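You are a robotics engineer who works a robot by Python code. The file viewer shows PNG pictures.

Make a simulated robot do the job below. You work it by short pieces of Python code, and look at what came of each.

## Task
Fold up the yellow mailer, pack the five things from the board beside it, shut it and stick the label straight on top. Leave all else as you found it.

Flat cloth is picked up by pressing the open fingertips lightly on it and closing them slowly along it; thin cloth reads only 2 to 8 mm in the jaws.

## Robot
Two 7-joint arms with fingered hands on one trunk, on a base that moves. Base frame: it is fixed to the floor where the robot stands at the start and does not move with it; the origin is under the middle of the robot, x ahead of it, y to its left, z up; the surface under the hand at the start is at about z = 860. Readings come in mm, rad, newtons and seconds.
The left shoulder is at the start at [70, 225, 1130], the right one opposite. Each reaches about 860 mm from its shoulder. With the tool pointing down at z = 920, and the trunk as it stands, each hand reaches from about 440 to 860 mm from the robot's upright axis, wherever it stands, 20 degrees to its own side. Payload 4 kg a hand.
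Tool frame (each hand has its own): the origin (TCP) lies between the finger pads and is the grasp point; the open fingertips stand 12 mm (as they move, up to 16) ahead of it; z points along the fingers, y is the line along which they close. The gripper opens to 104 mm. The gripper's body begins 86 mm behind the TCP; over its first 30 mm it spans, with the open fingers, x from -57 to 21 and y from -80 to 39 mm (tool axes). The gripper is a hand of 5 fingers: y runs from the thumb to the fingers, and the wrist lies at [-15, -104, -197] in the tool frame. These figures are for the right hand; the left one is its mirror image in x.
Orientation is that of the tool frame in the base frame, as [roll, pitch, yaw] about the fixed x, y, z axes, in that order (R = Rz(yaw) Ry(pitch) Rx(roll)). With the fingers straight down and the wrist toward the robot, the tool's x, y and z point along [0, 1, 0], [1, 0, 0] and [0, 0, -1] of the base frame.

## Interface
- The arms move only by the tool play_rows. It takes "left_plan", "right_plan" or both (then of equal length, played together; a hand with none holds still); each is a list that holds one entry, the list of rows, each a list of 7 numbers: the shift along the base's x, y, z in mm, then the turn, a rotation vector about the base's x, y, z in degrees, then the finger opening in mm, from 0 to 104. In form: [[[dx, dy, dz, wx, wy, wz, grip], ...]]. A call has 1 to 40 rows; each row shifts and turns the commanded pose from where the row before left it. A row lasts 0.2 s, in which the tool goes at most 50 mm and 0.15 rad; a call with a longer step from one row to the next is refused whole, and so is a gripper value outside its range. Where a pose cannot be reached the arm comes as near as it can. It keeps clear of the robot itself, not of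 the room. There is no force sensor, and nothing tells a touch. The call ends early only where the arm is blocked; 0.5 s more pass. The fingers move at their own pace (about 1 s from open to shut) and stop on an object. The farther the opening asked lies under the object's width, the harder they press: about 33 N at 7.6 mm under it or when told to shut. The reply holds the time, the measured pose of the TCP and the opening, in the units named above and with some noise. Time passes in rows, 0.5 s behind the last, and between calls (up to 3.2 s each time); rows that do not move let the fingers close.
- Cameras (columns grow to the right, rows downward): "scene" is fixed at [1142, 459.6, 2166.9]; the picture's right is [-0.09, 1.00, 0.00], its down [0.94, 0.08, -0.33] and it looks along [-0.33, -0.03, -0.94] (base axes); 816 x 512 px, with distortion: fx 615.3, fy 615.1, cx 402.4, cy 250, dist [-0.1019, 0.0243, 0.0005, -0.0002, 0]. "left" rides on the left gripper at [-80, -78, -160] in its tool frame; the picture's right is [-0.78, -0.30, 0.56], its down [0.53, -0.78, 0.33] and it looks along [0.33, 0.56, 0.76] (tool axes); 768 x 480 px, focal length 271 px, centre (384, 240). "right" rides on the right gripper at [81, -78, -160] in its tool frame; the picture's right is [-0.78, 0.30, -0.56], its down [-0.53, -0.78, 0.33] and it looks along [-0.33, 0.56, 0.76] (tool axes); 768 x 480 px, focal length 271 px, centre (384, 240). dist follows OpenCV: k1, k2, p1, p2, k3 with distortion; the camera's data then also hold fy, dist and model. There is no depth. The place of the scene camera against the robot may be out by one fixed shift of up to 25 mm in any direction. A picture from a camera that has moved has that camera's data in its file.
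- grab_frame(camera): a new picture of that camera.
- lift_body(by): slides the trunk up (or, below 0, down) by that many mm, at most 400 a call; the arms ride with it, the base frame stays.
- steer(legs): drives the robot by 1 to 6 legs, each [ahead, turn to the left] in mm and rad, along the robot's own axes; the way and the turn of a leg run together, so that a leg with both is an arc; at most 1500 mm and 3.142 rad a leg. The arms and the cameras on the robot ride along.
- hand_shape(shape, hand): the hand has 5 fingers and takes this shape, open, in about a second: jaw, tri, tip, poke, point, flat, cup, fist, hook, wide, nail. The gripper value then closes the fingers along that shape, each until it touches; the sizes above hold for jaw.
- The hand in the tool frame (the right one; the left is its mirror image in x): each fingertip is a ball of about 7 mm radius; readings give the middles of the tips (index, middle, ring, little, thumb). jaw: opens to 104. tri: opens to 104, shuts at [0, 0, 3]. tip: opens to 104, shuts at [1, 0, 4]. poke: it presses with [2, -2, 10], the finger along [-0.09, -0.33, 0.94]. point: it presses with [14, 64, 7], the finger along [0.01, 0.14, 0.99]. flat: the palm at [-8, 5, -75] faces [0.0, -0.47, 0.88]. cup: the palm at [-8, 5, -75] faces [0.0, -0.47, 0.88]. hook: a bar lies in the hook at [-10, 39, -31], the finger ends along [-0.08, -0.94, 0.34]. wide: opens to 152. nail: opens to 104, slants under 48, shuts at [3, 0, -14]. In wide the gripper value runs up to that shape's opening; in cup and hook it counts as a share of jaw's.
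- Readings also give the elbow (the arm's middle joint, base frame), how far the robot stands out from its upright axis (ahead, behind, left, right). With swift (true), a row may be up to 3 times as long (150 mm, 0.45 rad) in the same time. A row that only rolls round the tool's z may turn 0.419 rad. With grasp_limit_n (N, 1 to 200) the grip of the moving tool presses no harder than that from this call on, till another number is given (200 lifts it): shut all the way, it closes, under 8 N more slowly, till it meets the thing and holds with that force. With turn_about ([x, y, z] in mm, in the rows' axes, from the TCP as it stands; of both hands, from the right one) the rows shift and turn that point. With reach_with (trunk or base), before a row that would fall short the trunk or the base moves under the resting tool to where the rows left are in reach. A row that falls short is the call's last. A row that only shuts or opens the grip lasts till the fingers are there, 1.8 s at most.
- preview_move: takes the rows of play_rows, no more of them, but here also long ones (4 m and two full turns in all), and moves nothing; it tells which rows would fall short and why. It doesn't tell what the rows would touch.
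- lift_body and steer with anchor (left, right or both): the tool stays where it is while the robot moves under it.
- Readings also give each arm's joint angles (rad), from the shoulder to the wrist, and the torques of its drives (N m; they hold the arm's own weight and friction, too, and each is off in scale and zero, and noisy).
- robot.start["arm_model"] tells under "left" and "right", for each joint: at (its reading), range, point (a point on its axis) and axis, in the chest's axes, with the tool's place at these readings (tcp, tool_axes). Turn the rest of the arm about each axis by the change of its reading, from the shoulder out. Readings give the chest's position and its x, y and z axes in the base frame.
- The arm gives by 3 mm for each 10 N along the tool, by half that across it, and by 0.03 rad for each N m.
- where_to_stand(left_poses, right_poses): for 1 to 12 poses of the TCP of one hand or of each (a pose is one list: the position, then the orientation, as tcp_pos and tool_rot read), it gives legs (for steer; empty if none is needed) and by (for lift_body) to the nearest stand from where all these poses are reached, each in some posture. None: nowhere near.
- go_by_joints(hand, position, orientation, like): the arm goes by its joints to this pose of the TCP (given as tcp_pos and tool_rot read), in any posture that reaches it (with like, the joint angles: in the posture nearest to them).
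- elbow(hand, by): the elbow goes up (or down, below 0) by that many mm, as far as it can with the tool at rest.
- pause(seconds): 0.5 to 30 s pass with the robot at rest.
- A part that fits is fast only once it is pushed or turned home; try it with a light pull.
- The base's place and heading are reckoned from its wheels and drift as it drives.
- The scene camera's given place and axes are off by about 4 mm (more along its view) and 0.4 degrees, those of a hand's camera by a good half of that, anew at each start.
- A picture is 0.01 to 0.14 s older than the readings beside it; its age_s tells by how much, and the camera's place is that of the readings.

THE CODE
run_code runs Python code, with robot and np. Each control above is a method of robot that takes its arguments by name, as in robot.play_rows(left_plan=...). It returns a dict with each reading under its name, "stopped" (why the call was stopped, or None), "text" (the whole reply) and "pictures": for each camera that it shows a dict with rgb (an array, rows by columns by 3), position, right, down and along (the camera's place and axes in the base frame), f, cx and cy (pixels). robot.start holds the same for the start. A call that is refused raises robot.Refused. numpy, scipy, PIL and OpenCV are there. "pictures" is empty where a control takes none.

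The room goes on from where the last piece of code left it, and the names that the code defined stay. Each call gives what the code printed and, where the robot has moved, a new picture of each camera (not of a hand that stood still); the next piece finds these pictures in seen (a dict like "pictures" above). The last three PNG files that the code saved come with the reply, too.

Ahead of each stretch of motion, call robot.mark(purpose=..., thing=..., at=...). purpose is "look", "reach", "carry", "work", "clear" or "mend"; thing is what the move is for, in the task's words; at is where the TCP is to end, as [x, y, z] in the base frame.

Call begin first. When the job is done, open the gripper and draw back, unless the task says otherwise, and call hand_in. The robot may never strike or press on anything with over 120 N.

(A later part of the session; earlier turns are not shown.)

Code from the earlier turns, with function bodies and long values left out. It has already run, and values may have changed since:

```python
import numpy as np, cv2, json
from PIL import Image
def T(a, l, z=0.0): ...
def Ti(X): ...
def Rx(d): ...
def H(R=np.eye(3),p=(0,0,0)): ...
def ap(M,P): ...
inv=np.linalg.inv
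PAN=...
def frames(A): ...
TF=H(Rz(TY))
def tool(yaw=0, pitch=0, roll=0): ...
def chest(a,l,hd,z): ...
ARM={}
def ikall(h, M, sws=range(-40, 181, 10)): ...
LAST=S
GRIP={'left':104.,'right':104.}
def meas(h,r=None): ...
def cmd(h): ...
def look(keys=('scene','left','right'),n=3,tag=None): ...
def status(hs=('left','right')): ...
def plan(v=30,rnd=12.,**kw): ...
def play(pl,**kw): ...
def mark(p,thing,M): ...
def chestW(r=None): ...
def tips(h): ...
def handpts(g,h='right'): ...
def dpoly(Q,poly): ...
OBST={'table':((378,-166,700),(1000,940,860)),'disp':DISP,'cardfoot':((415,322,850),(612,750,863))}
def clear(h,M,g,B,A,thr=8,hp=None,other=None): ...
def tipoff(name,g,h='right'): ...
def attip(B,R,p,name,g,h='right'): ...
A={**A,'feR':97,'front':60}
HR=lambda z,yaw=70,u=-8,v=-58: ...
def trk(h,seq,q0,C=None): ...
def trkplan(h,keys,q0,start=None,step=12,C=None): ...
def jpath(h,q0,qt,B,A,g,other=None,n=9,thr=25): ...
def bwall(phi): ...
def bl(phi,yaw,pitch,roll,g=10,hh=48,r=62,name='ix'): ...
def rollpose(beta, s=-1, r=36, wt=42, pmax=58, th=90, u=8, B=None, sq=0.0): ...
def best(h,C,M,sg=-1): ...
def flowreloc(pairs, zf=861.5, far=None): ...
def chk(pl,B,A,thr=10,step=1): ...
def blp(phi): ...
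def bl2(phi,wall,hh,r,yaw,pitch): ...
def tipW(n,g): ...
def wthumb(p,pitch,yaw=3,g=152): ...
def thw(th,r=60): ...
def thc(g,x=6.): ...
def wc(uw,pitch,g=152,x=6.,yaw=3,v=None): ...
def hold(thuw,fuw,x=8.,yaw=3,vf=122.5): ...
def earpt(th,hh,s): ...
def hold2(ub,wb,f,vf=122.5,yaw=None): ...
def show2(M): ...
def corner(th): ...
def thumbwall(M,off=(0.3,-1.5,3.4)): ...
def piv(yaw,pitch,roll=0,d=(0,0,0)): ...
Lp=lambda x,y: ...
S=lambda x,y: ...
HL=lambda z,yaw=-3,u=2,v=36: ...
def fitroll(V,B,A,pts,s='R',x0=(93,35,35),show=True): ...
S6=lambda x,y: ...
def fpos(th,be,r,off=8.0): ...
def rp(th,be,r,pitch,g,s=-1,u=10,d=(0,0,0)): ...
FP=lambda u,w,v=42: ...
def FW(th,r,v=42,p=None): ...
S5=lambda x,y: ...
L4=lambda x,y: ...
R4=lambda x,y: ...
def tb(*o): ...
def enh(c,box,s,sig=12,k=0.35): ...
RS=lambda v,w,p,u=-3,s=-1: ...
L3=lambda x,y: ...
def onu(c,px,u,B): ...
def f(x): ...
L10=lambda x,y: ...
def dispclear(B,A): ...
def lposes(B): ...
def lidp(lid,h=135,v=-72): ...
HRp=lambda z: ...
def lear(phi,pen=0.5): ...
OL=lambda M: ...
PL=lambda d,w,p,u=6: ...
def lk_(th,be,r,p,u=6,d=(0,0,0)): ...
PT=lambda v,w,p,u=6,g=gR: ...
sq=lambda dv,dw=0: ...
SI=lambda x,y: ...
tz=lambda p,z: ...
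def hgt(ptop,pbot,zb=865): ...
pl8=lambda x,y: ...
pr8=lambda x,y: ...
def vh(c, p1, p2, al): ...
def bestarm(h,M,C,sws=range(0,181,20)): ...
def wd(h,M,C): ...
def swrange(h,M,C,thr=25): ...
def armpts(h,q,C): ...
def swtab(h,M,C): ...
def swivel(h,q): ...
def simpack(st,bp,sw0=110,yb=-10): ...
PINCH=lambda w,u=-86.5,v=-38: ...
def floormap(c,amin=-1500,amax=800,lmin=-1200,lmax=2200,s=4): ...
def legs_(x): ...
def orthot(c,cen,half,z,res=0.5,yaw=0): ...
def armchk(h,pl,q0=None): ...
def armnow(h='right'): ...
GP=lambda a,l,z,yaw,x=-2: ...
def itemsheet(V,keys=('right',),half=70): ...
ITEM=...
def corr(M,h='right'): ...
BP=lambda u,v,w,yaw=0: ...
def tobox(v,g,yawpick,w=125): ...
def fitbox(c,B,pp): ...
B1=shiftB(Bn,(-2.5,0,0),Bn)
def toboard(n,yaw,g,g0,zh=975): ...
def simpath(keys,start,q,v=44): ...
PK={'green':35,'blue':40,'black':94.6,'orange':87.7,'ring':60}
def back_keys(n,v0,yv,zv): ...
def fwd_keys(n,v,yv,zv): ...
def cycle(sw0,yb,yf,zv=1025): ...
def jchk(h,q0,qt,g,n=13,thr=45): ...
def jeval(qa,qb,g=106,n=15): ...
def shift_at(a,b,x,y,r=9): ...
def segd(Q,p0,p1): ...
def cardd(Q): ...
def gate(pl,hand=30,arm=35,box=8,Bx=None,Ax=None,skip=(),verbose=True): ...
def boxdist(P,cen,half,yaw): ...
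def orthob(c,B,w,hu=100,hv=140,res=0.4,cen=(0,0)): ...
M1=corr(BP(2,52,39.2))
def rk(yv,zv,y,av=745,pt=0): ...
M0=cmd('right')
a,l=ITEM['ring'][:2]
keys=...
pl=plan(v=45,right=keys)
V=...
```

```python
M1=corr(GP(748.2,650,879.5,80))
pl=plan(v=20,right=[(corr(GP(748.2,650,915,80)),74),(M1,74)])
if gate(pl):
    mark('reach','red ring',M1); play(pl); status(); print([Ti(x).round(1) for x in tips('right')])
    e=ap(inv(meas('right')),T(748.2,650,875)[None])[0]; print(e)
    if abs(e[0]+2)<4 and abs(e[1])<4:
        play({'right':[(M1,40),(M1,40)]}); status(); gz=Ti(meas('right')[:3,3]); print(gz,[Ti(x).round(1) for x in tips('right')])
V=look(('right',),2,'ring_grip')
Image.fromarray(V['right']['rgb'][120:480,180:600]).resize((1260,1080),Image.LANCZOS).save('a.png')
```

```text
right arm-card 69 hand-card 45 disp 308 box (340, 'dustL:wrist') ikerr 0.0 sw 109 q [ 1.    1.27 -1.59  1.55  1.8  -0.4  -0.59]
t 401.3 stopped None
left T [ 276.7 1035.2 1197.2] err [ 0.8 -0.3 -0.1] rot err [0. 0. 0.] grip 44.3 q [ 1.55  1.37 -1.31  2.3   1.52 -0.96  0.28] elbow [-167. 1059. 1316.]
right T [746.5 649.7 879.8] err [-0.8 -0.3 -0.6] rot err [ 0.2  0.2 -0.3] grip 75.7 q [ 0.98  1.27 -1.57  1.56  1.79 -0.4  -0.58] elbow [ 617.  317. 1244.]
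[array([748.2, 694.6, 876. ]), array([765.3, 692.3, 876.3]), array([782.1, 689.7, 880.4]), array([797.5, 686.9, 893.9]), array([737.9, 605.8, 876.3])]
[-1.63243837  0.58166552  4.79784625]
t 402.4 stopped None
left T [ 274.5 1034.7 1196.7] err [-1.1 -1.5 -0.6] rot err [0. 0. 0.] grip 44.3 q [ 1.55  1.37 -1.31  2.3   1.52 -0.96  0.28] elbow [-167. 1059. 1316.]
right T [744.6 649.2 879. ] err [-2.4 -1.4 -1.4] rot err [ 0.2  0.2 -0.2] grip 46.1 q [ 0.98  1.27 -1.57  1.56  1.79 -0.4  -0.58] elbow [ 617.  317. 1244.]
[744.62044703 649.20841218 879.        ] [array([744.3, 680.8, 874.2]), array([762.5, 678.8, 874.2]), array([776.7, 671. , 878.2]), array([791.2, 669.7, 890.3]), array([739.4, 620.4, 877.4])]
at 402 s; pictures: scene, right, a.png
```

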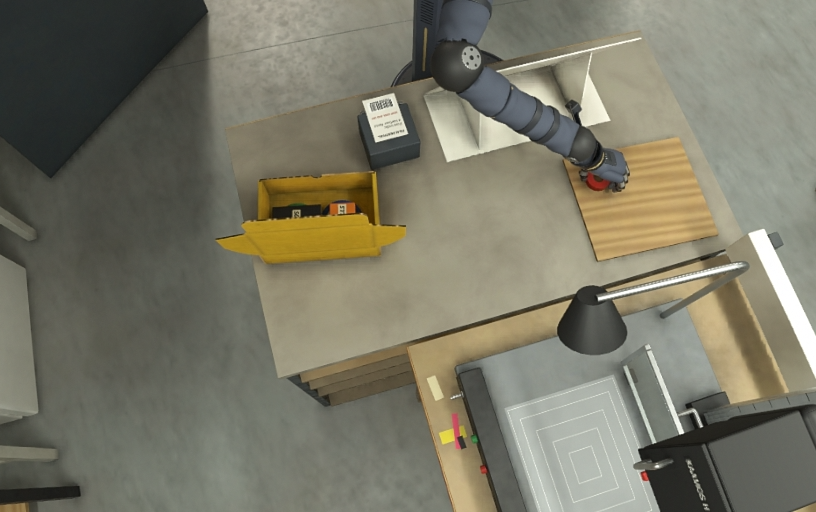

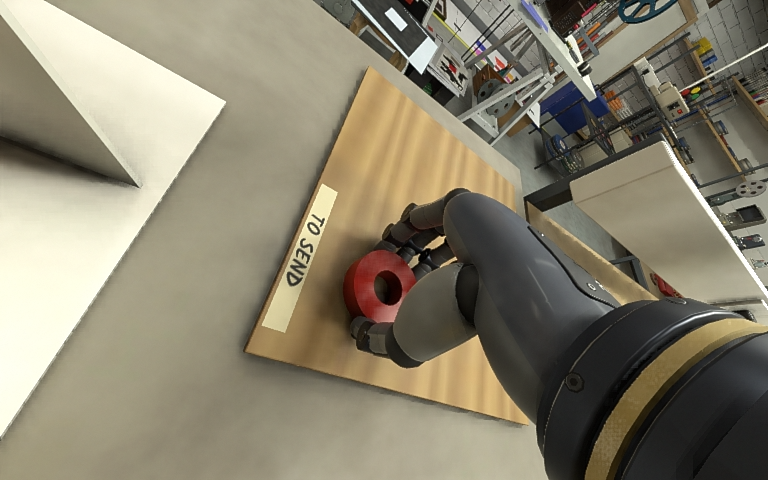

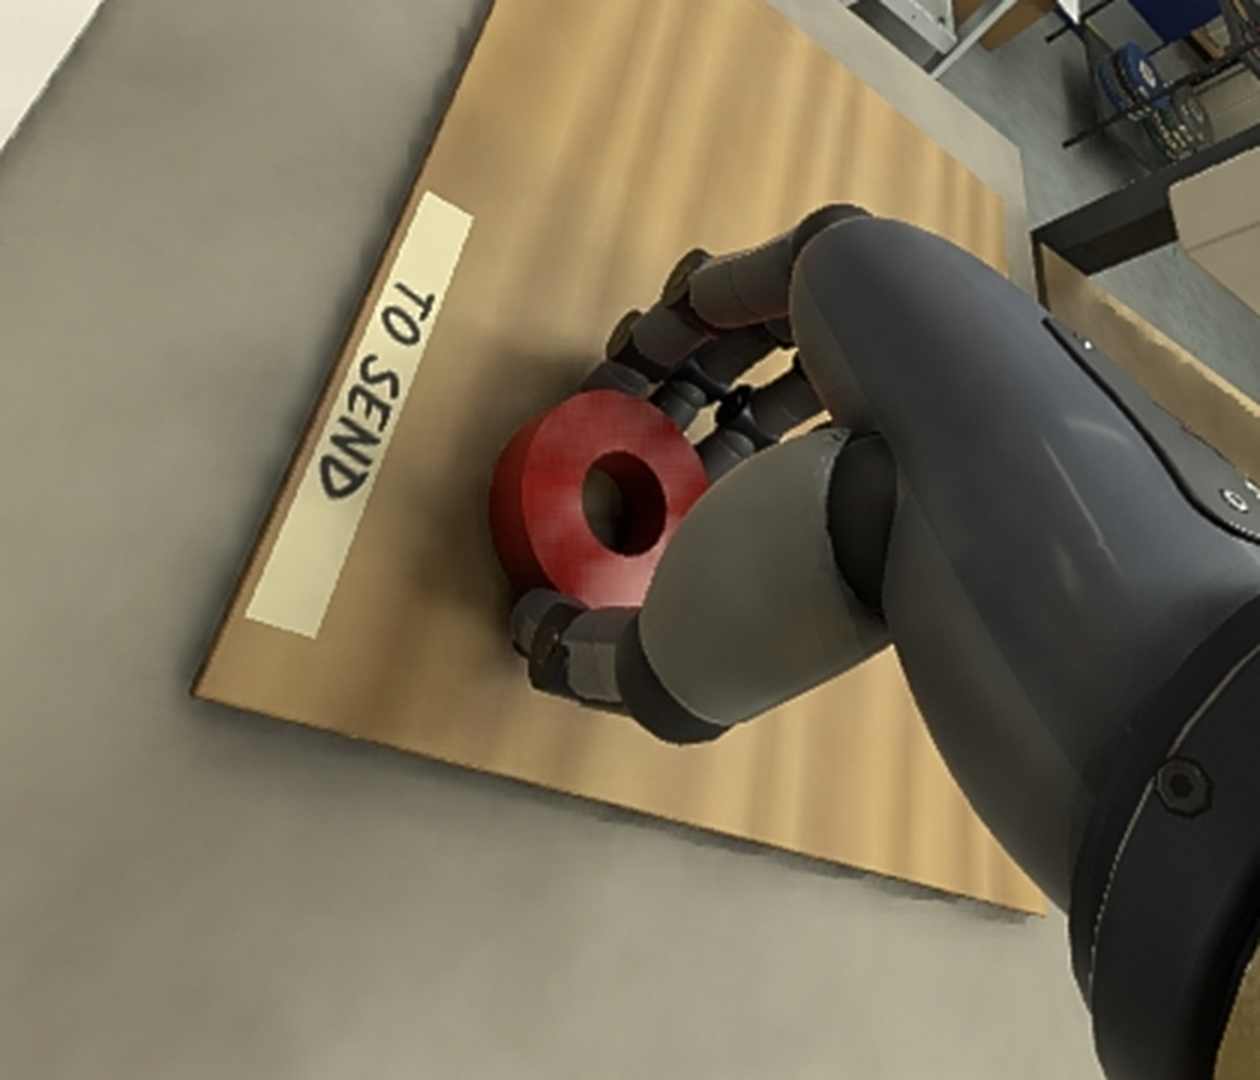

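```python
a,l=ITEM['ring'][:2]
keys=[(H(p=(0,0,45))@cmd('right'),40),(GP(a+20,l-60,1000,68),40),(GP(755,400,1025,10),40),(BP(-22,190,148,3),40),(BP(-6,-28,135),40),(BP(0,-44,105),40)]
pl=plan(v=42,right=keys)
if gate(pl):
    mark('carry','red ring into the mailer',BP(1,-45,54.7)); play(pl); status(); print(swivel('right',LAST['right_joint angles']))
V=look(('scene','right'),2,'ring_over')
c=V['right']; im=c['rgb'].copy()
Image.fromarray(im).resize((1536,960),Image.LANCZOS).save('a.png')
Image.fromarray(orthob(c,B1,41)).save('o.png')
```

```text
right arm-card 70 hand-card 47 disp 100 box (50, 'inR:liT') ikerr 0.0 sw 180 q [ 0.9   1.99 -2.52  1.07  1.04  0.59  1.38]
t 408.5 stopped None
left T [ 274.6 1034.9 1196.6] err [-1.1 -1.3 -0.7] rot err [0. 0. 0.] grip 44.3 q [ 1.56  1.37 -1.31  2.3   1.52 -0.96  0.28] elbow [-165. 1063. 1313.]
right T [676.1 -34.2 963.2] err [-1.2  0.6 -3. ] rot err [-0.2  0.2 -0.2] grip 43.1 q [ 0.76  1.92 -2.53  1.08  1.24  0.66  1.32] elbow [ 491.  186. 1374.]
-170.33896945157744
at 408 s; pictures: scene, right, a.png, o.png
```

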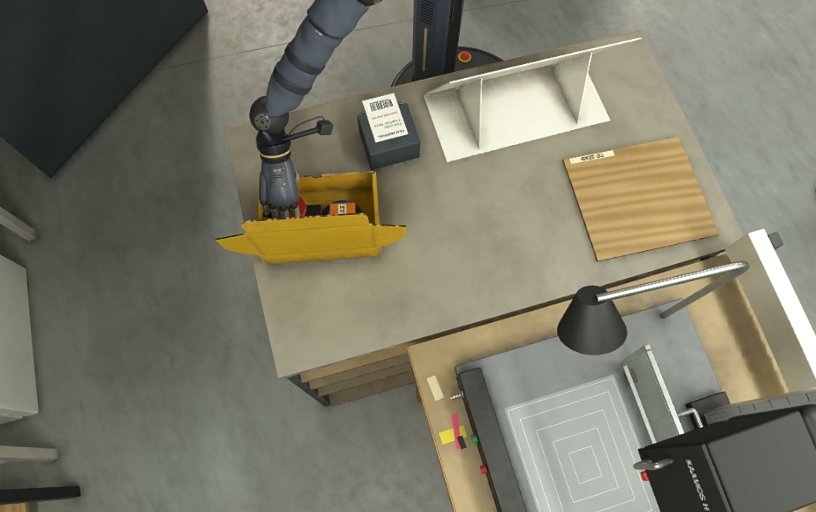

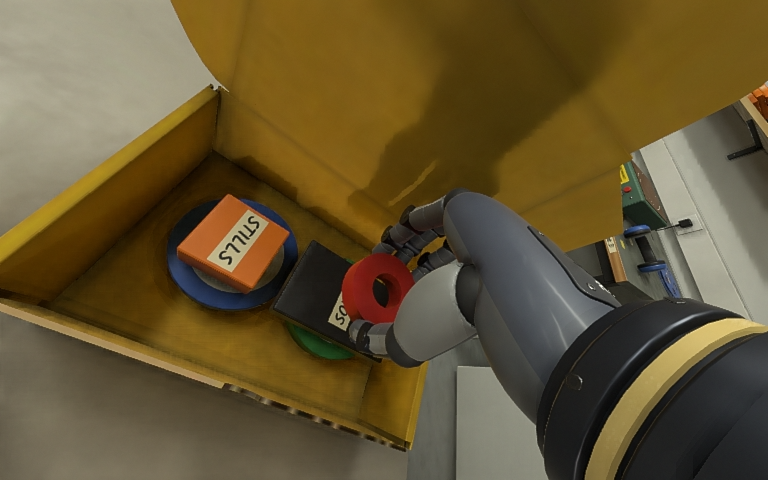

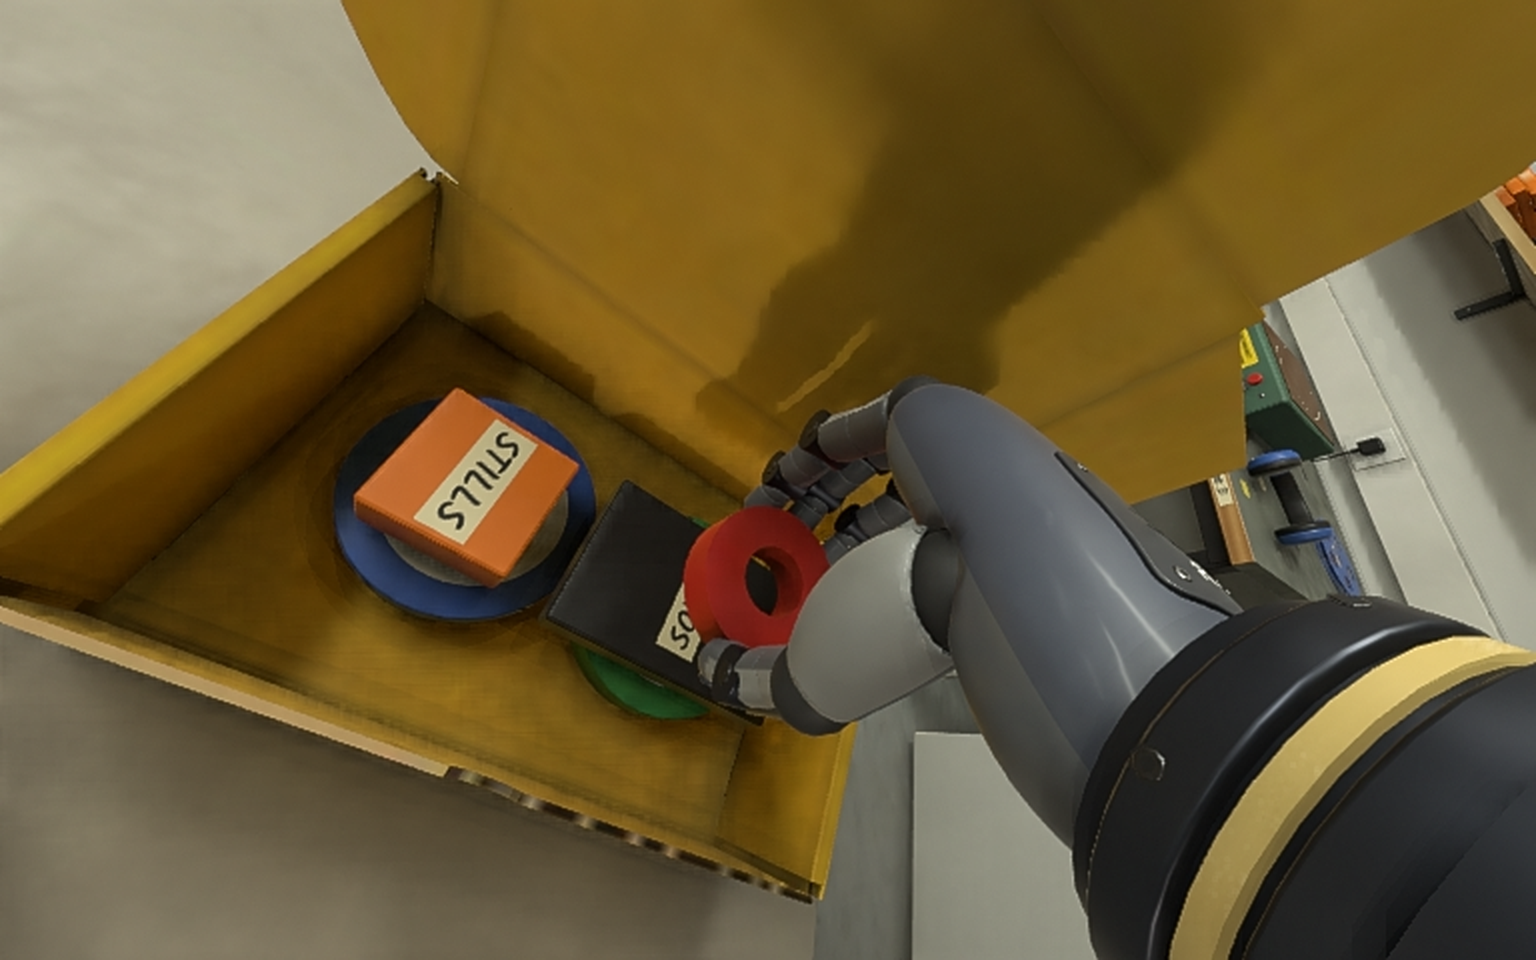

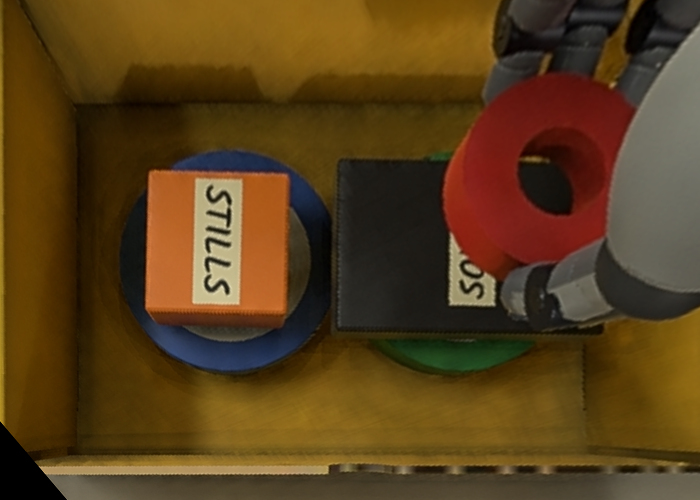

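```python
M1=corr(BP(1.5,-43,54.8))
pl=plan(v=20,right=[(corr(BP(1.5,-43,80)),40),(M1,40)])
if gate(pl,box=4):
    mark('carry','red ring into the mailer',M1); play(pl); status(); print(ap(inv(B1),meas('right')[:3,3][None]))
V=look(('right',),2,'ring_down2')
Image.fromarray(V['right']['rgb']).resize((1536,960),Image.LANCZOS).save('a.png')
print(swivel('right',LAST['right_joint angles']))
```

```text
right arm-card 222 hand-card 235 disp 149 box (27, 'inR:liM') ikerr 0.0 sw 147 q [ 1.46  2.15 -2.52  0.96  0.14  0.42  1.82]
t 410.5 stopped None
left T [ 274.8 1034.6 1196.7] err [-0.8 -1.5 -0.6] rot err [0. 0. 0.] grip 44.3 q [ 1.56  1.37 -1.31  2.3   1.53 -0.96  0.28] elbow [-166. 1061. 1312.]
right T [677.1 -34.5 918.3] err [-2.6  0.  -0.7] rot err [-0.1  0.2 -0.2] grip 43.1 q [ 1.4   2.12 -2.55  0.98  0.33  0.42  1.71] elbow [ 418.  146. 1321.]
[[ -0.01346233 -43.38167985  57.1       ]]
153.01016319208898
at 411 s; pictures: scene, right, a.png
```

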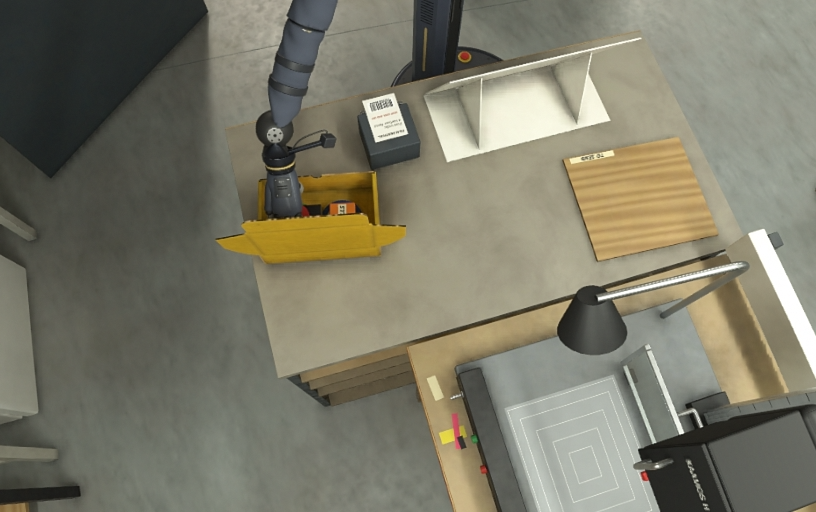

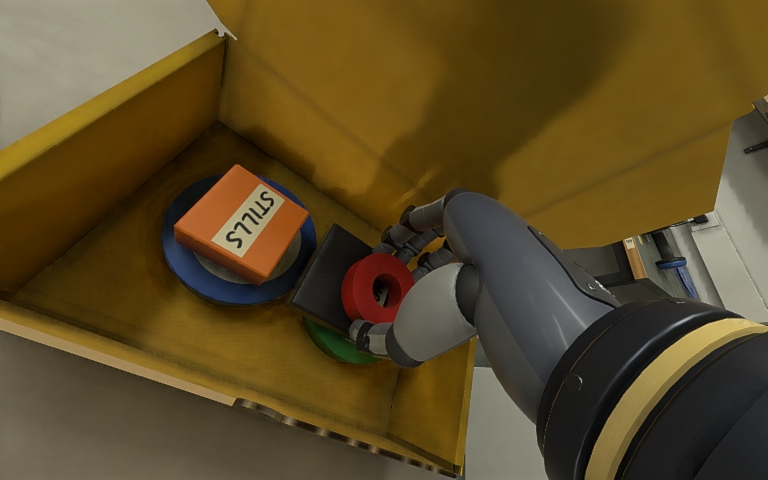

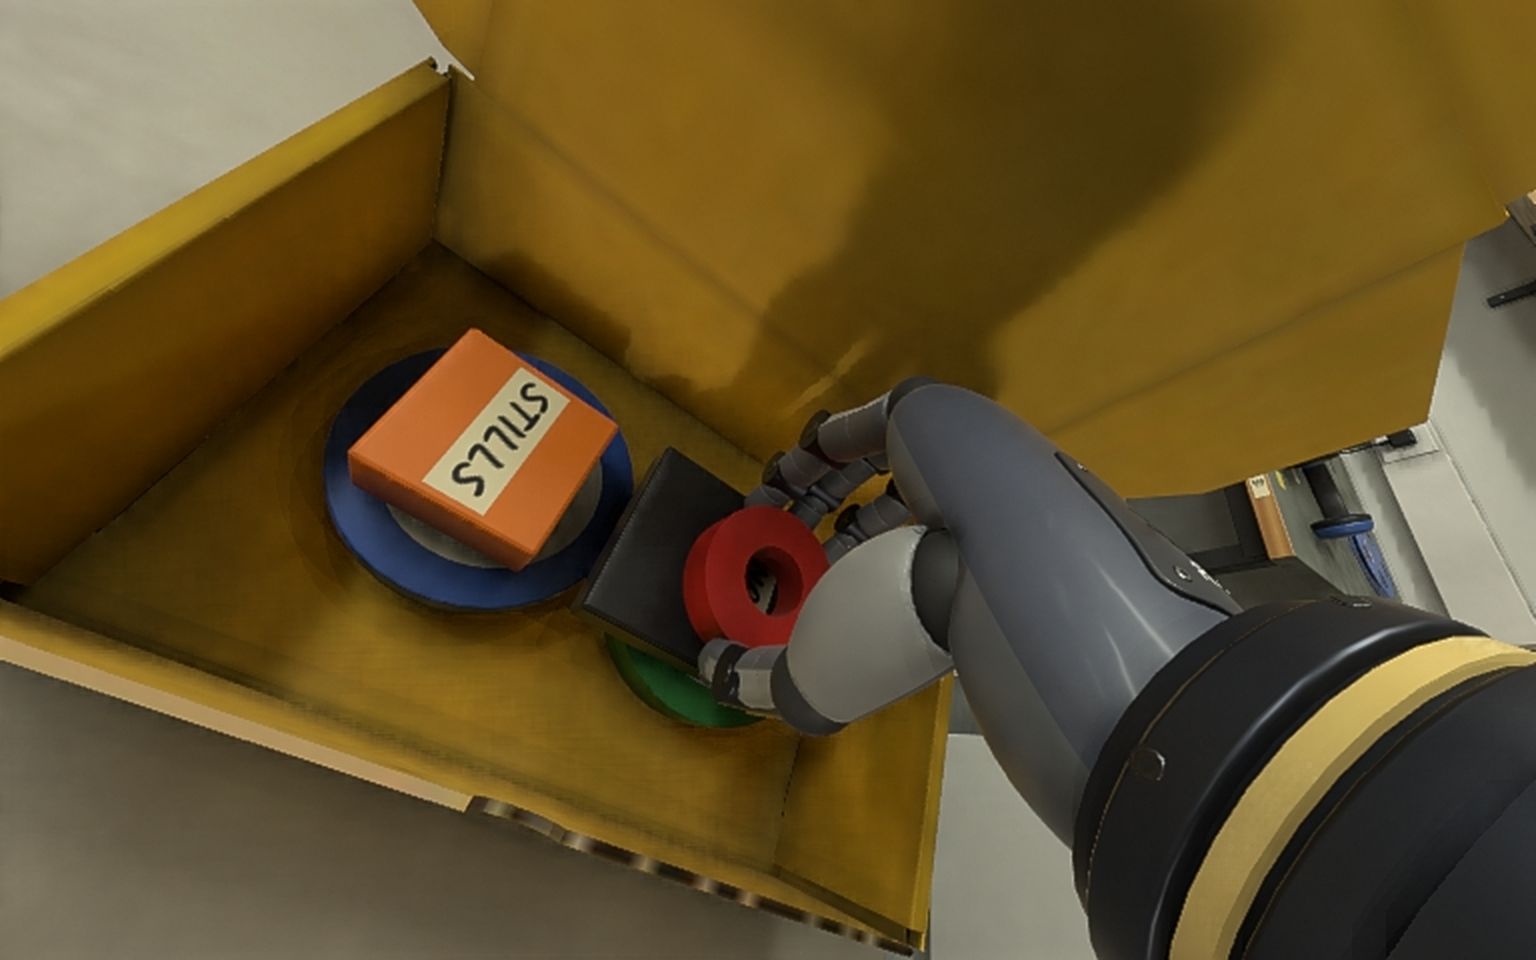

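```python
for k in ('lid','dustL','dustR','tuck','back','front','inL','brL','outL'): print(k,np.array(PAN[k]).round(1).tolist())
print(OBST); print({k:v for k,v in LAST.items() if k not in('text','pictures')})
```

```text
lid [[158.4, -118.0], [324.1, -118.0], [324.1, 118.0], [158.4, 118.0]]
dustL [[160.0, 118.0], [162.0, 130.0], [170.0, 145.0], [186.0, 159.0], [206.0, 172.0], [231.0, 183.3], [295.0, 183.3], [318.0, 118.0]]
dustR [[160.0, -118.0], [162.0, -130.0], [170.0, -145.0], [186.0, -159.0], [206.0, -172.0], [231.0, -183.3], [295.0, -183.3], [318.0, -118.0]]
tuck [[324.1, -113.0], [372.0, -113.0], [386.0, -107.0], [391.4, -94.0], [391.4, 94.0], [386.0, 107.0], [372.0, 113.0], [324.1, 113.0]]
back [[84.7, -126.2], [158.4, -126.2], [158.4, 126.2], [84.7, 126.2]]
front [[-84.7, -126.2], [-159.2, -126.2], [-159.2, 126.2], [-84.7, 126.2]]
inL [[-82.0, 209.5], [-79.5, 282.0], [79.5, 282.0], [82.0, 209.5]]
brL [[-83.0, 202.8], [-82.0, 209.5], [82.0, 209.5], [83.0, 202.8]]
outL [[-86.0, 128.7], [-86.0, 202.8], [86.0, 202.8], [86.0, 128.7]]
{'table': ((378, -166, 700), (1000, 940, 860)), 'disp': ((455, 141, 850), (581, 267, 935)), 'cardfoot': ((415, 322, 850), (612, 750, 863))}
{'stopped': None, 't': 410.5, 'left_tcp_pos': [-96.5, 1065.7, 1196.7], 'left_tool_rot': [2.968, 0.0, 2.011], 'left_grip_width': 44.3, 'left_shape': 'jaw', 'left_fingertips': [[-6.1, 28.5, 4.2], [11.1, 29.6, 3.1], [27.4, 29.0, 0.6], [43.2, 31.2, -11.6], [0.2, -30.1, 3.1]], 'left_joint angles': [1.559, 1.368, -1.309, 2.295, 1.527, -0.965, 0.284], 'left_joint torques': [10.24, -0.96, 7.7, -0.32, -0.27, 1.07, 0.13], 'left_elbow': [-520.1, 939.5, 1312.1], 'right_tcp_pos': [647.2, 198.6, 918.3], 'right_tool_rot': [-3.138, 0.001, 1.72], 'right_grip_width': 43.1, 'right_shape': 'jaw', 'right_fingertips': [[6.0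, 29.6, 4.2], [-11.0, 31.5, 3.6], [-28.0, 22.9, 0.9], [-42.3, 25.0, -12.1], [-0.4, -32.0, 2.9]], 'right_joint angles': [1.401, 2.121, -2.552, 0.979, 0.332, 0.417, 1.714], 'right_joint torques': [-7.75, 2.81, 5.15, -5.94, 0.25, 0.15, 0.0], 'right_elbow': [341.5, 279.5, 1321.3], "right joints allow a turn about the tool's z of": [2.269, -0.524], 'trunk travel left (down, up)': [-804.0, 136.0], 'robot x, y, heading': [-85.1, 575.1, 1.146], 'stands out': [509.0, 270.0, 614.0, 892.0], 'chest position': [-87.6, 576.7, 1309.8], 'chest axes': [[0.4113, 0.9115, 0.0], [-0.9115, 0.4113, 0.0001], [0.0001, 0.0, 1.0]]}
at 411 s; pictures: none, as the robot has not moved
```

```python
Pn,Rn,Nn=handpts(0,'right')
for n in dict.fromkeys(Nn): 
    i=np.where(Nn==n)[0]; print(n,Pn[i[0]].round(),Pn[i[-1]].round(),Rn[i].max(),len(i))
```

```text
ixP [  9.  28. -82.] [  7.  21. -34.] 9.5 9
ixM [  7.  21. -34.] [  7.  14. -13.] 8.5 4
ixT [  7.  14. -13.] [6. 7. 4.] 7.5 3
miP [-11.  30. -85.] [-11.  22. -35.] 9.5 10
miM [-11.  22. -35.] [-11.  14. -14.] 8.5 4
miT [-11.  14. -14.] [-11.   7.   4.] 7.5 3
riP [-30.  28. -84.] [-28.  21. -37.] 9.5 9
riM [-28.  21. -37.] [-28.  15. -17.] 8.5 4
riT [-28.  15. -17.] [-27.   8.   0.] 7.5 3
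liP [-48.  26. -82.] [-45.  22. -43.] 9.5 7
liM [-45.  22. -43.] [-43.  16. -26.] 8.5 3
liT [-43.  16. -26.] [-42.  10. -12.] 7.5 3
thP [  5. -29. -95.] [  6. -29. -47.] 19.0 9
thM [  6. -29. -47.] [  1. -16. -18.] 10.0 6
thT [  1. -16. -18.] [ 0. -8.  3.] 8.5 4
palm [  4.  18. -88.] [ -32.  -55. -128.] 22.0 48
wrist [ -15.  -68. -140.] [ -15. -104. -197.] 44.0 13
cam [  82.  -82. -165.] [  80.  -85. -170.] 24.0 16
at 411 s; pictures: none, as the robot has not moved
```

```python
def LA(A0,th=None,back=None,**kw):
    A_=dict(A0); A_.update(kw)
    if back is not None: A_['back']=back
    if th is not None: A_['lid']=th+90-A_['back']     # th: lid tilt from the vertical, ahead of the hinge toward the robot
    return A_
SG={'left':1,'right':-1}; NM={'left':'L','right':'R'}
def dustR_(h,al,tau,pitch): return tool(SG[h]*al,pitch,-SG[h]*tau)
def dust_pinch(h,B,A_,L,s,al,tau,pitch,g=0):
    # index tip (when shut) over (L,s) of the flap, flap in the pinch's middle plane
    F=frames(A_)['dust'+NM[h]]; off=tipoff('ix',0,h)*[1,0,1]
    return B@H(dustR_(h,al,tau,pitch),ap(F,[158.4+L,SG[h]*(118+s),0]))@H(p=-off)
def dust_push(h,B,A_,L,s,al,tau,pitch,g,d=7.8):
    F=frames(A_)['dust'+NM[h]]
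    return attip(B,dustR_(h,al,tau,pitch),ap(F,[158.4+L,SG[h]*(118+s),-d]),'ix',g,h)
def A2states(B,A0,L=122,s=47,tau=35,al1=45,alf=0,gf=36,phf=100,thf=54,pf=10,th0=None):
    th0=A0['lid']+A0['back']-90 if th0 is None else th0; S=[]
    mk=lambda ph,th,bk=None:LA(A0,th,bk,dustL=ph,dustR=ph)
    for ph in (3,15,30,al1):
        A_=mk(ph,th0); S.append(('pinch',A_,{h:(dust_pinch(h,B,A_,L,s,ph,tau,th0),0) for h in SG}))
    for t in np.linspace(0,1,7)[1:]:
        ph=al1+(phf-al1)*t; al=al1+(alf-al1)*t**1.3; g=gf*min(1,t*1.5); sc=s-7*np.radians(ph-al)
        A_=mk(ph,th0); S.append(('push',A_,{h:(dust_push(h,B,A_,L,sc,al,tau,th0,g),g) for h in SG}))
    for t in np.linspace(0,1,7)[1:]:
        A_=mk(phf,th0+(thf-th0)*t,A0['back']+(88-A0['back'])*t); S.append(('lower',A_,{h:(dust_push(h,B,A_,L,sc,alf,tau,th0+(pf-th0)*t,gf),gf) for h in SG}))
    return S
def showS(S,B,thr=14):
    for n,A_,hs in S:
        s=f"{n} th{A_['lid']+A_['back']-90:.0f} d{A_['dustL']:.0f} t{A_['tuck']:.0f}"
        for h,(M,g) in hs.items():
            o='left' if h=='right' else 'right'
            s+=f" | {h[0]} {ap(inv(B),M[:3,3]).round()} g{g:.0f} "+clear(h,M,g,B,A_,thr=thr,other=(o,*hs[o]) if o in hs else None)
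        print(s)
S2=A2states(B1,LA(A,tuck=56)); showS(S2,B1)
print(robot.start['arm_model']['left']['point'][1], Ti(chestW()[:3,3]))
```

```text
pinch th-5 d3 t56 | l [ 99. 172. 195.] g0 dustL:ixT-1 | r [  99. -172.  195.] g0 dustR:ixT-1
pinch th-5 d15 t56 | l [ 88. 170. 196.] g0 dustL:miT-1 | r [  88. -170.  196.] g0 dustR:miT-1
pinch th-5 d30 t56 | l [ 75. 165. 197.] g0 dustL:miT-1 | r [  75. -165.  197.] g0 dustR:miT-1
pinch th-5 d45 t56 | l [ 64. 156. 197.] g0 dustL:miT-2 | r [  64. -156.  197.] g0 dustR:miT-2
push th-5 d54 t56 | l [ 57. 149. 198.] g9 dustL:ixT-1 | r [  57. -149.  198.] g9 dustR:ixT-1
push th-5 d63 t56 | l [ 50. 141. 199.] g18 dustL:ixT-1 | r [  50. -141.  199.] g18 dustR:ixT-1
push th-5 d72 t56 | l [ 44. 135. 199.] g27 dustL:ixT-1 | r [  44. -135.  199.] g27 dustR:ixT-1
push th-5 d82 t56 | l [ 39. 130. 200.] g36 dustL:ixT-1 | r [  39. -130.  200.] g36 dustR:ixT-1
push th-5 d91 t56 | l [ 39. 128. 200.] g36 dustL:ixT-1 | r [  39. -128.  200.] g36 dustR:ixT-1
push th-5 d100 t56 | l [ 42. 127. 200.] g36 dustL:ixT-1 | r [  42. -127.  200.] g36 dustR:ixT-1
lower th5 d100 t56 | l [ 20. 127. 192.] g36 dustL:ixT-1 | r [  20. -127.  192.] g36 dustR:ixT-1
lower th15 d100 t56 | l [ -0. 127. 182.] g36 dustL:ixT-1 | r [  -0. -127.  182.] g36 dustR:ixT-1
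lower th25 d100 t56 | l [-18. 127. 168.] g36 dustL:ixT-1 | r [ -18. -127.  168.] g36 dustR:ixT-1
lower th34 d100 t56 | l [-34. 127. 152.] g36 dustL:ixT-1 card:wrist8 | r [ -34. -127.  152.] g36 dustR:ixT-1
lower th44 d100 t56 | l [-47. 127. 133.] g36 dustL:ixT-1 card:wrist-10 | r [ -47. -127.  133.] g36 dustR:ixT-1
lower th54 d100 t56 | l [-57. 127. 112.] g36 dustL:ixT-1 card:wrist-13 | r [ -57. -127.  112.] g36 dustR:ixT-1
[69.8, 224.8, 0.1] [ 115.92714066  572.08295259 1309.8       ]
at 411 s; pictures: none, as the robot has not moved
```

```python
def hclear(h,M,g,B,A_,ex=()):
    Pn,Rn,Nn=handpts(g,h); Wp=ap(M,Pn); F=frames(A_); best=(1e9,'')
    for k in ('lid','tuck','dust'+NM[h],'br'+NM[h],'front','back'):
        d=dpoly(ap(inv(B@F[k]),Wp),PAN[k])-Rn
        if k.startswith('dust'): d=np.where(np.isin(Nn,['ixT','miT','thT','riT']),1e9,d)
        if d.min()<best[0]: best=(round(float(d.min())),k+':'+Nn[d.argmin()])
    dc=cardd(ap(inv(TF),Wp))-Rn
    return best,round(float(dc.min()))
for tau in (15,22,30):
  for alf in (0,15,30):
    for pf in (-10,5):
        S=A2states(B1,LA(A,tuck=56),tau=tau,alf=alf,pf=pf,gf=30)
        r=[hclear('left',*hs['left'],B1,A_) for n,A_,hs in S]
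        print(tau,alf,pf,'pinch',min(x[0] for x in r[:4]),'push',min(x[0] for x in r[4:10]),'lower',min(x[0] for x in r[10:]),'card',min(x[1] for x in r))
```

```text
15 0 -10 pinch (4, 'dustL:ixM') push (1, 'dustL:ixM') lower (-1, 'dustL:ixM') card 79
15 0 5 pinch (4, 'dustL:ixM') push (1, 'dustL:ixM') lower (-1, 'dustL:ixM') card 53
15 15 -10 pinch (4, 'dustL:ixM') push (3, 'dustL:ixM') lower (-4, 'tuck:thM') card 94
15 15 5 pinch (4, 'dustL:ixM') push (3, 'dustL:ixM') lower (-6, 'tuck:thP') card 91
15 30 -10 pinch (4, 'dustL:ixM') push (4, 'dustL:ixM') lower (-13, 'tuck:thP') card 117
15 30 5 pinch (4, 'dustL:ixM') push (4, 'dustL:ixM') lower (-13, 'tuck:thP') card 125
22 0 -10 pinch (4, 'dustL:ixM') push (3, 'dustL:ixM') lower (1, 'dustL:ixM') card 57
22 0 5 pinch (4, 'dustL:ixM') push (3, 'dustL:ixM') lower (1, 'dustL:ixM') card 29
22 15 -10 pinch (4, 'dustL:ixM') push (5, 'dustL:ixM') lower (0, 'tuck:thM') card 69
22 15 5 pinch (4, 'dustL:ixM') push (5, 'dustL:ixM') lower (-1, 'tuck:thP') card 68
22 30 -10 pinch (4, 'dustL:ixM') push (6, 'dustL:ixM') lower (-10, 'tuck:thM') card 95
22 30 5 pinch (4, 'dustL:ixM') push (6, 'dustL:ixM') lower (-12, 'tuck:thP') card 111
30 0 -10 pinch (4, 'dustL:ixM') push (6, 'dustL:ixM') lower (3, 'dustL:ixM') card 33
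30 0 5 pinch (4, 'dustL:ixM') push (6, 'dustL:ixM') lower (4, 'dustL:ixM') card 3
30 15 -10 pinch (4, 'dustL:ixM') push (6, 'dustL:ixM') lower (4, 'tuck:thM') card 41
30 15 5 pinch (4, 'dustL:ixM') push (6, 'dustL:ixM') lower (4, 'dustL:ixM') card 44
30 30 -10 pinch (4, 'dustL:ixM') push (6, 'dustL:ixM') lower (-8, 'tuck:thM') card 71
30 30 5 pinch (4, 'dustL:ixM') push (6, 'dustL:ixM') lower (-11, 'tuck:thP') card 90
at 411 s; pictures: none, as the robot has not moved
```

```python
def A1states(B,A0,s=45,v=0,p1=62,psf=112,gf=40,pf=70,thb=-9):
    th0=A0['lid']+A0['back']-90; S=[]; h='right'
    for t in np.linspace(0,1,5):
        th=th0+(thb-th0)*t; p=(th0+A0['tuck'])*(1-t)+p1*t; A_=LA(A0,th,tuck=p-th); F=frames(A_)['tuck']
        S.append(('pinch',A_,{h:(B@H(tool(0,p,0),ap(F,[324.1+s,v,0]))@H(p=(0,0,-3.5)),0)}))
    ps1=p1-thb
    for t in np.linspace(0,1,5)[1:]:
        ps=ps1+(psf-ps1)*t; p=p1+(pf-p1)*t; g=gf*min(1,t*2); sc=s-7*np.radians(ps+thb-p); A_=LA(A0,thb,tuck=ps); F=frames(A_)['tuck']
        S.append(('push',A_,{h:(attip(B,tool(0,p,0),ap(F,[324.1+sc,v+6,-7.8]),'ix',g,h),g)}))
    return S
S1=A1states(B1,A); showS(S1,B1,30)
S2=A2states(B1,LA(A,tuck=56),tau=30,alf=10,pf=-2,gf=30)
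def swr(h,M,C,cl=35):
    o=[]
    for sw,q,e,mg in ikall(h,inv(C)@M):
        if mg>0.15 and q[0]>-0.5 and abs(q[4])<2.5:
            P,R=armpts(h,q,C)
            if (cardd(P)-R).min()>cl: o.append(sw)
    return (min(o),max(o)) if o else None
for st in [(105,121,-11,1310),(105,121,-11,1420),(105,50,-4,1310),(105,50,-4,1420),(105,-20,3,1310),(105,-20,3,1400)]:
    C=chest(*st); print(st)
    print('  A1',[swr('right',S1[i][2]['right'][0],C) for i in (0,2,4,8)])
    for h in SG: print('  A2',h,[swr(h,S2[i][2][h][0],C) for i in (0,3,9,12,15)])
```

```text
pinch th-5 d1 t2 | r [108.   0. 287.] g0 tuck:ixT-1
pinch th-6 d1 t19 | r [ 98.   0. 285.] g0 tuck:ixT-1
pinch th-7 d1 t36 | r [ 88.   0. 280.] g0 tuck:miT-1
pinch th-8 d1 t54 | r [ 81.   0. 271.] g0 tuck:ixT-1
pinch th-9 d1 t71 | r [ 76.  -0. 260.] g0 tuck:ixT-1
push th-9 d1 t81 | r [ 68.   0. 244.] g20 tuck:miT-1
push th-9 d1 t92 | r [ 62.  -0. 227.] g40 tuck:miT-1
push th-9 d1 t102 | r [ 62.   0. 219.] g40 tuck:miT-1
push th-9 d1 t112 | r [ 64.   0. 211.] g40 tuck:miT-1
(105, 121, -11, 1310)
  A1 [(20, 140), (10, 140), (0, 130), (-10, 120)]
  A2 left [(-30, 130), (-10, 130), (-10, 120), (-10, 120), None]
  A2 right [(-30, 130), (-10, 130), (-10, 120), (-10, 120), (-10, 120)]
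(105, 121, -11, 1420)
  A1 [(10, 140), (0, 130), (-10, 120), (-10, 120)]
  A2 left [(-30, 130), (-10, 130), (-20, 130), (-10, 120), None]
  A2 right [(-30, 130), (-10, 130), (-20, 130), (-10, 120), (-10, 120)]
(105, 50, -4, 1310)
  A1 [(10, 140), (10, 140), (0, 130), (0, 120)]
  A2 left [(-30, 120), (-10, 130), (-20, 120), (-10, 120), None]
  A2 right [(-20, 120), (-10, 130), (-10, 120), (-10, 120), (-10, 120)]
(105, 50, -4, 1420)
  A1 [(10, 140), (0, 130), (0, 120), (-10, 120)]
  A2 left [(-40, 120), (-10, 130), (-20, 130), (-20, 120), None]
  A2 right [(-30, 130), (-10, 120), (-10, 120), (-10, 120), (-10, 120)]
(105, -20, 3, 1310)
  A1 [(10, 140), (10, 140), (0, 130), (0, 100)]
  A2 left [(-40, 110), (-10, 130), (-20, 130), (-20, 120), None]
  A2 right [(-20, 120), (-10, 130), (-10, 120), (-10, 120), (-10, 120)]
(105, -20, 3, 1400)
  A1 [(10, 140), (10, 130), (0, 120), (0, 120)]
  A2 left [(-40, 130), (-10, 130), (-20, 130), (-20, 120), None]
  A2 right [(-20, 120), (-10, 120), (-10, 120), (-10, 120), (-10, 120)]
at 411 s; pictures: none, as the robot has not moved
```

```python
def plated(Q):
    d=segd(Q[:,[0,2]],(415,860),(565,1126)); return np.hypot(d,np.maximum(np.maximum(322-Q[:,1],Q[:,1]-750),0))
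for tau,alf,pf,gf in [(30,10,-2,30),(30,10,-15,30),(26,10,-10,30),(26,10,-10,20),(26,14,-5,20),(28,16,0,16),(28,20,0,12),(25,5,-15,24)]:
    S=A2states(B1,LA(A,tuck=56),tau=tau,alf=alf,pf=pf,gf=gf)
    r=[hclear('left',*hs['left'],B1,A_) for n,A_,hs in S]
    M,g=S[-1][2]['left']; w=Ti(ap(M,np.array([15,-104,-197.])))
    print(tau,alf,pf,gf,'push',min(x[0] for x in r[4:10]),'lower',[x[0] for x in r[10:]],'card',min(x[1] for x in r),'wrist',w.round(),(plated(w[None])-44).round())
```

```text
30 10 -2 30 push (6, 'dustL:ixM') lower [(6, 'dustL:ixM'), (6, 'dustL:ixM'), (5, 'dustL:ixM'), (5, 'dustL:ixM'), (5, 'dustL:ixM'), (4, 'dustL:ixM')] card 28 wrist [ 559.  253. 1145.] [28.]
30 10 -15 30 push (6, 'dustL:ixM') lower [(6, 'dustL:ixM'), (6, 'dustL:ixM'), (5, 'dustL:ixM'), (5, 'dustL:ixM'), (5, 'dustL:ixM'), (5, 'dustL:ixM')] card 44 wrist [ 600.  252. 1167.] [44.]
26 10 -10 30 push (5, 'dustL:ixM') lower [(5, 'dustL:ixM'), (5, 'dustL:ixM'), (4, 'dustL:ixM'), (4, 'dustL:ixM'), (4, 'dustL:ixM'), (3, 'dustL:ixM')] card 49 wrist [ 584.  241. 1167.] [49.]
26 10 -10 20 push (5, 'dustL:ixM') lower [(5, 'dustL:ixM'), (4, 'dustL:ixM'), (4, 'dustL:ixM'), (4, 'dustL:ixM'), (4, 'dustL:ixM'), (3, 'dustL:ixM')] card 50 wrist [ 589.  240. 1167.] [50.]
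26 14 -5 20 push (5, 'dustL:thM') lower [(5, 'dustL:ixM'), (5, 'dustL:ixM'), (4, 'dustL:ixM'), (4, 'dustL:ixM'), (4, 'dustL:ixM'), (4, 'dustL:ixM')] card 50 wrist [ 565.  233. 1158.] [50.]
28 16 0 16 push (3, 'dustL:thM') lower [(6, 'dustL:ixM'), (6, 'dustL:ixM'), (5, 'dustL:ixM'), (5, 'dustL:ixM'), (4, 'tuck:thP'), (4, 'tuck:thP')] card 47 wrist [ 548.  234. 1144.] [47.]
28 20 0 12 push (1, 'dustL:thM') lower [(6, 'dustL:ixM'), (6, 'dustL:ixM'), (6, 'dustL:ixM'), (5, 'dustL:ixM'), (1, 'tuck:thP'), (1, 'tuck:thP')] card 57 wrist [ 543.  225. 1143.] [57.]
25 5 -15 24 push (5, 'dustL:ixM') lower [(4, 'dustL:ixM'), (4, 'dustL:ixM'), (3, 'dustL:ixM'), (3, 'dustL:ixM'), (3, 'dustL:ixM'), (3, 'dustL:ixM')] card 62 wrist [ 614.  243. 1176.] [62.]
at 411 s; pictures: none, as the robot has not moved
```

```python
print('shoulder-wrist range',ARM['right'][5].min().round(),ARM['right'][5].max().round())
C0=chestW(); RF=lambda x,y,z,R: C0@H(R,(x,y,z-C0[2,3]))
M0=H(p=(0,0,-2.5))@cmd('right')
carry=RF(500,-300,1250,tool(-15,0,0))
print(Ti(carry[:3,3]))
wk=[(H(p=(0,0,30))@M0,72),(BP(-8,-35,120),72),(BP(-45,90,215,3),60),(GP(640,260,1225,10),50),(carry,40)]
GRIP['right']=72; pl=plan(v=45,right=wk); print(len(pl['right'])); gate(pl); GRIP['right']=40
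Qw=armchk('right',pl)
S2=A2states(B1,LA(A,tuck=56),tau=27,alf=10,pf=-8,gf=28)
def cl(h,Q,C): return round(min((plated(P)-R).min() for P,R in (armpts(h,q,C) for q in Q)))
for st in [(100,110,-10,1310),(60,80,-7,1310),(60,80,-7,1380),(60,20,0,1310),(30,60,-5,1310)]:
    C=chest(*st); print(st)
    up=lambda M,d:M@H(p=(0,0,-d))
    kl=[(up(S2[0][2]['left'][0],70),30)]+[hs['left'] for n,A_,hs in S2]
    Q,E=trkplan('left',kl,LAST['left_joint angles'],start=C@inv(C0)@cmd('left'),C=C); print('  L',E.max().round(1),cl('left',Q,C),[round(swivel('left',q)) for q in Q[::6]],Q[-1].round(2),Q.min(0).round(1),Q.max(0).round(1))
    kr=[(up(S1[0][2]['right'][0],50),30)]+[hs['right'] for n,A_,hs in S1]+[(B1@H(tool(0,30,10),(20,-120,300)),30),(up(S2[0][2]['right'][0],70),30)]+[hs['right'] for n,A_,hs in S2]
    Q,E=trkplan('right',kr,Qw[-1],start=C@inv(C0)@carry,C=C); print('  R',E.max().round(1),cl('right',Q,C),[round(swivel('right',q)) for q in Q[::10]],Q[-1].round(2),Q.min(0).round(1),Q.max(0).round(1))
```

```text
shoulder-wrist range 237.0 637.0
[ 679.80275517  720.54045782 1249.96104528]
23
right arm-card 144 hand-card 104 disp 129 box (32, 'inR:liT') ikerr 156.3 sw 139 q [-0.19  2.52  0.22  2.08  1.73 -0.74  1.2 ]
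right hand would fall short: row 11, 12, 13, 14, 15, 16, 17, 18, 19, 20, 21, 22, 23 (row 11: joint 1, 2 at its end (1 is at the shoulder); short by 30.0 mm and 0.035 rad; another posture of the arm reaches the last pose; with reach_with the robot looks for a place from which the rows are in reach)
right fingertips at the last pose, as now bent (base frame): [[404.0, 935.0, 1245.0], [419.0, 926.0, 
GATE: not played
sw/card 154/228 154/244 153/254 152/254 152/239 152/223 167/220 -163/223 -128/230 -108/211 -106/211 -106/211 -111/216 -118/214 -126/179 -133/144 126/254 130/254 134/254 139/254 140/254 140/254 139/254 err 156.35 q [-0.19  2.52  0.22  2.08  1.73 -0.74  1.2 ]
(100, 110, -10, 1310)
  L 0.0 12 [83, 84, 84, 83, 84, 86, 86, 85, 85, 86, 88] [ 1.18  0.88 -1.54  1.9   0.79 -0.86  1.59] [ 1.2  0.7 -1.5  1.3  0.7 -1.2  0.3] [ 1.5  1.3 -1.3  2.3  1.5 -0.8  2. ]
  R 169.7 428 [139, 125, 108, 112, 117, 122, 128, 124, 129, 132, 130, 127, 129] [-1.1   2.52  0.5   2.    0.47 -0.4   2.55] [-1.1  2.5  0.3  1.4 -0.3 -1.3  0.7] [-0.2  2.5  1.3  2.1  2.2 -0.2  2.6]
(60, 80, -7, 1310)
  L 0.0 19 [83, 84, 84, 83, 80, 82, 87, 87, 87, 88, 88, 90] [ 1.24  0.83 -1.58  1.71  0.97 -0.76  1.38] [ 1.2  0.5 -1.6  0.9  0.8 -1.1  0.3] [ 1.5  1.3 -1.3  2.3  1.6 -0.8  1.9]
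  R 184.5 449 [139, 125, 108, 112, 117, 121, 127, 125, 123, 131, 131, 127, 129, 134] [-1.1   2.52  0.53  1.95  0.57 -0.39  2.49] [-1.1  2.5  0.3  1.4 -0.3 -1.3  0.8] [-0.2  2.5  1.3  2.1  2.  -0.2  2.5]
(60, 80, -7, 1380)
  L 0.0 26 [84, 85, 85, 85, 83, 81, 87, 87, 86, 88, 89, 90] [ 1.11  0.77 -1.59  1.59  0.86 -0.65  1.4 ] [ 1.1  0.5 -1.6  0.8  0.7 -1.   0.3] [ 1.5  1.3 -1.3  2.3  1.6 -0.6  1.9]
  R 220.7 485 [139, 126, 113, 117, 121, 124, 129, 130, 129, 136, 137, 133, 134, 138] [-1.1   2.52  0.42  1.96  0.33 -0.34  2.71] [-1.1  2.5  0.3  1.5 -0.3 -1.2  1.2] [-0.2  2.5  1.2  2.1  1.7 -0.1  2.7]
(60, 20, 0, 1310)
  L 0.0 25 [83, 84, 83, 82, 79, 77, 84, 89, 89, 89, 88, 90] [ 1.27  0.77 -1.59  1.61  1.14 -0.71  1.15] [ 1.3  0.4 -1.6  0.6  0.9 -1.   0.1] [ 1.5  1.3 -1.3  2.3  1.7 -0.7  1.7]
  R 180.0 445 [139, 124, 109, 113, 117, 122, 128, 123, 121, 134, 129, 127, 129] [-1.1   2.52  0.52  2.01  0.54 -0.5   2.63] [-1.1  2.4  0.3  1.4 -0.2 -1.3  1.1] [-0.2  2.5  1.3  2.1  1.9 -0.3  2.6]
(30, 60, -5, 1310)
  L 0.0 24 [83, 84, 83, 82, 80, 76, 82, 89, 90, 90, 88, 90] [ 1.28  0.76 -1.6   1.56  1.11 -0.71  1.21] [ 1.3  0.3 -1.6  0.5  0.9 -1.   0.1] [ 1.5  1.3 -1.3  2.3  1.7 -0.7  1.8]
  R 195.2 464 [139, 124, 109, 112, 117, 120, 126, 125, 122, 130, 131, 127, 128, 133] [-1.1   2.52  0.54  1.91  0.64 -0.38  2.45] [-1.1  2.5  0.3  1.4 -0.3 -1.3  0.9] [-0.2  2.5  1.3  2.1  1.9 -0.2  2.5]
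at 411 s; pictures: scene
```

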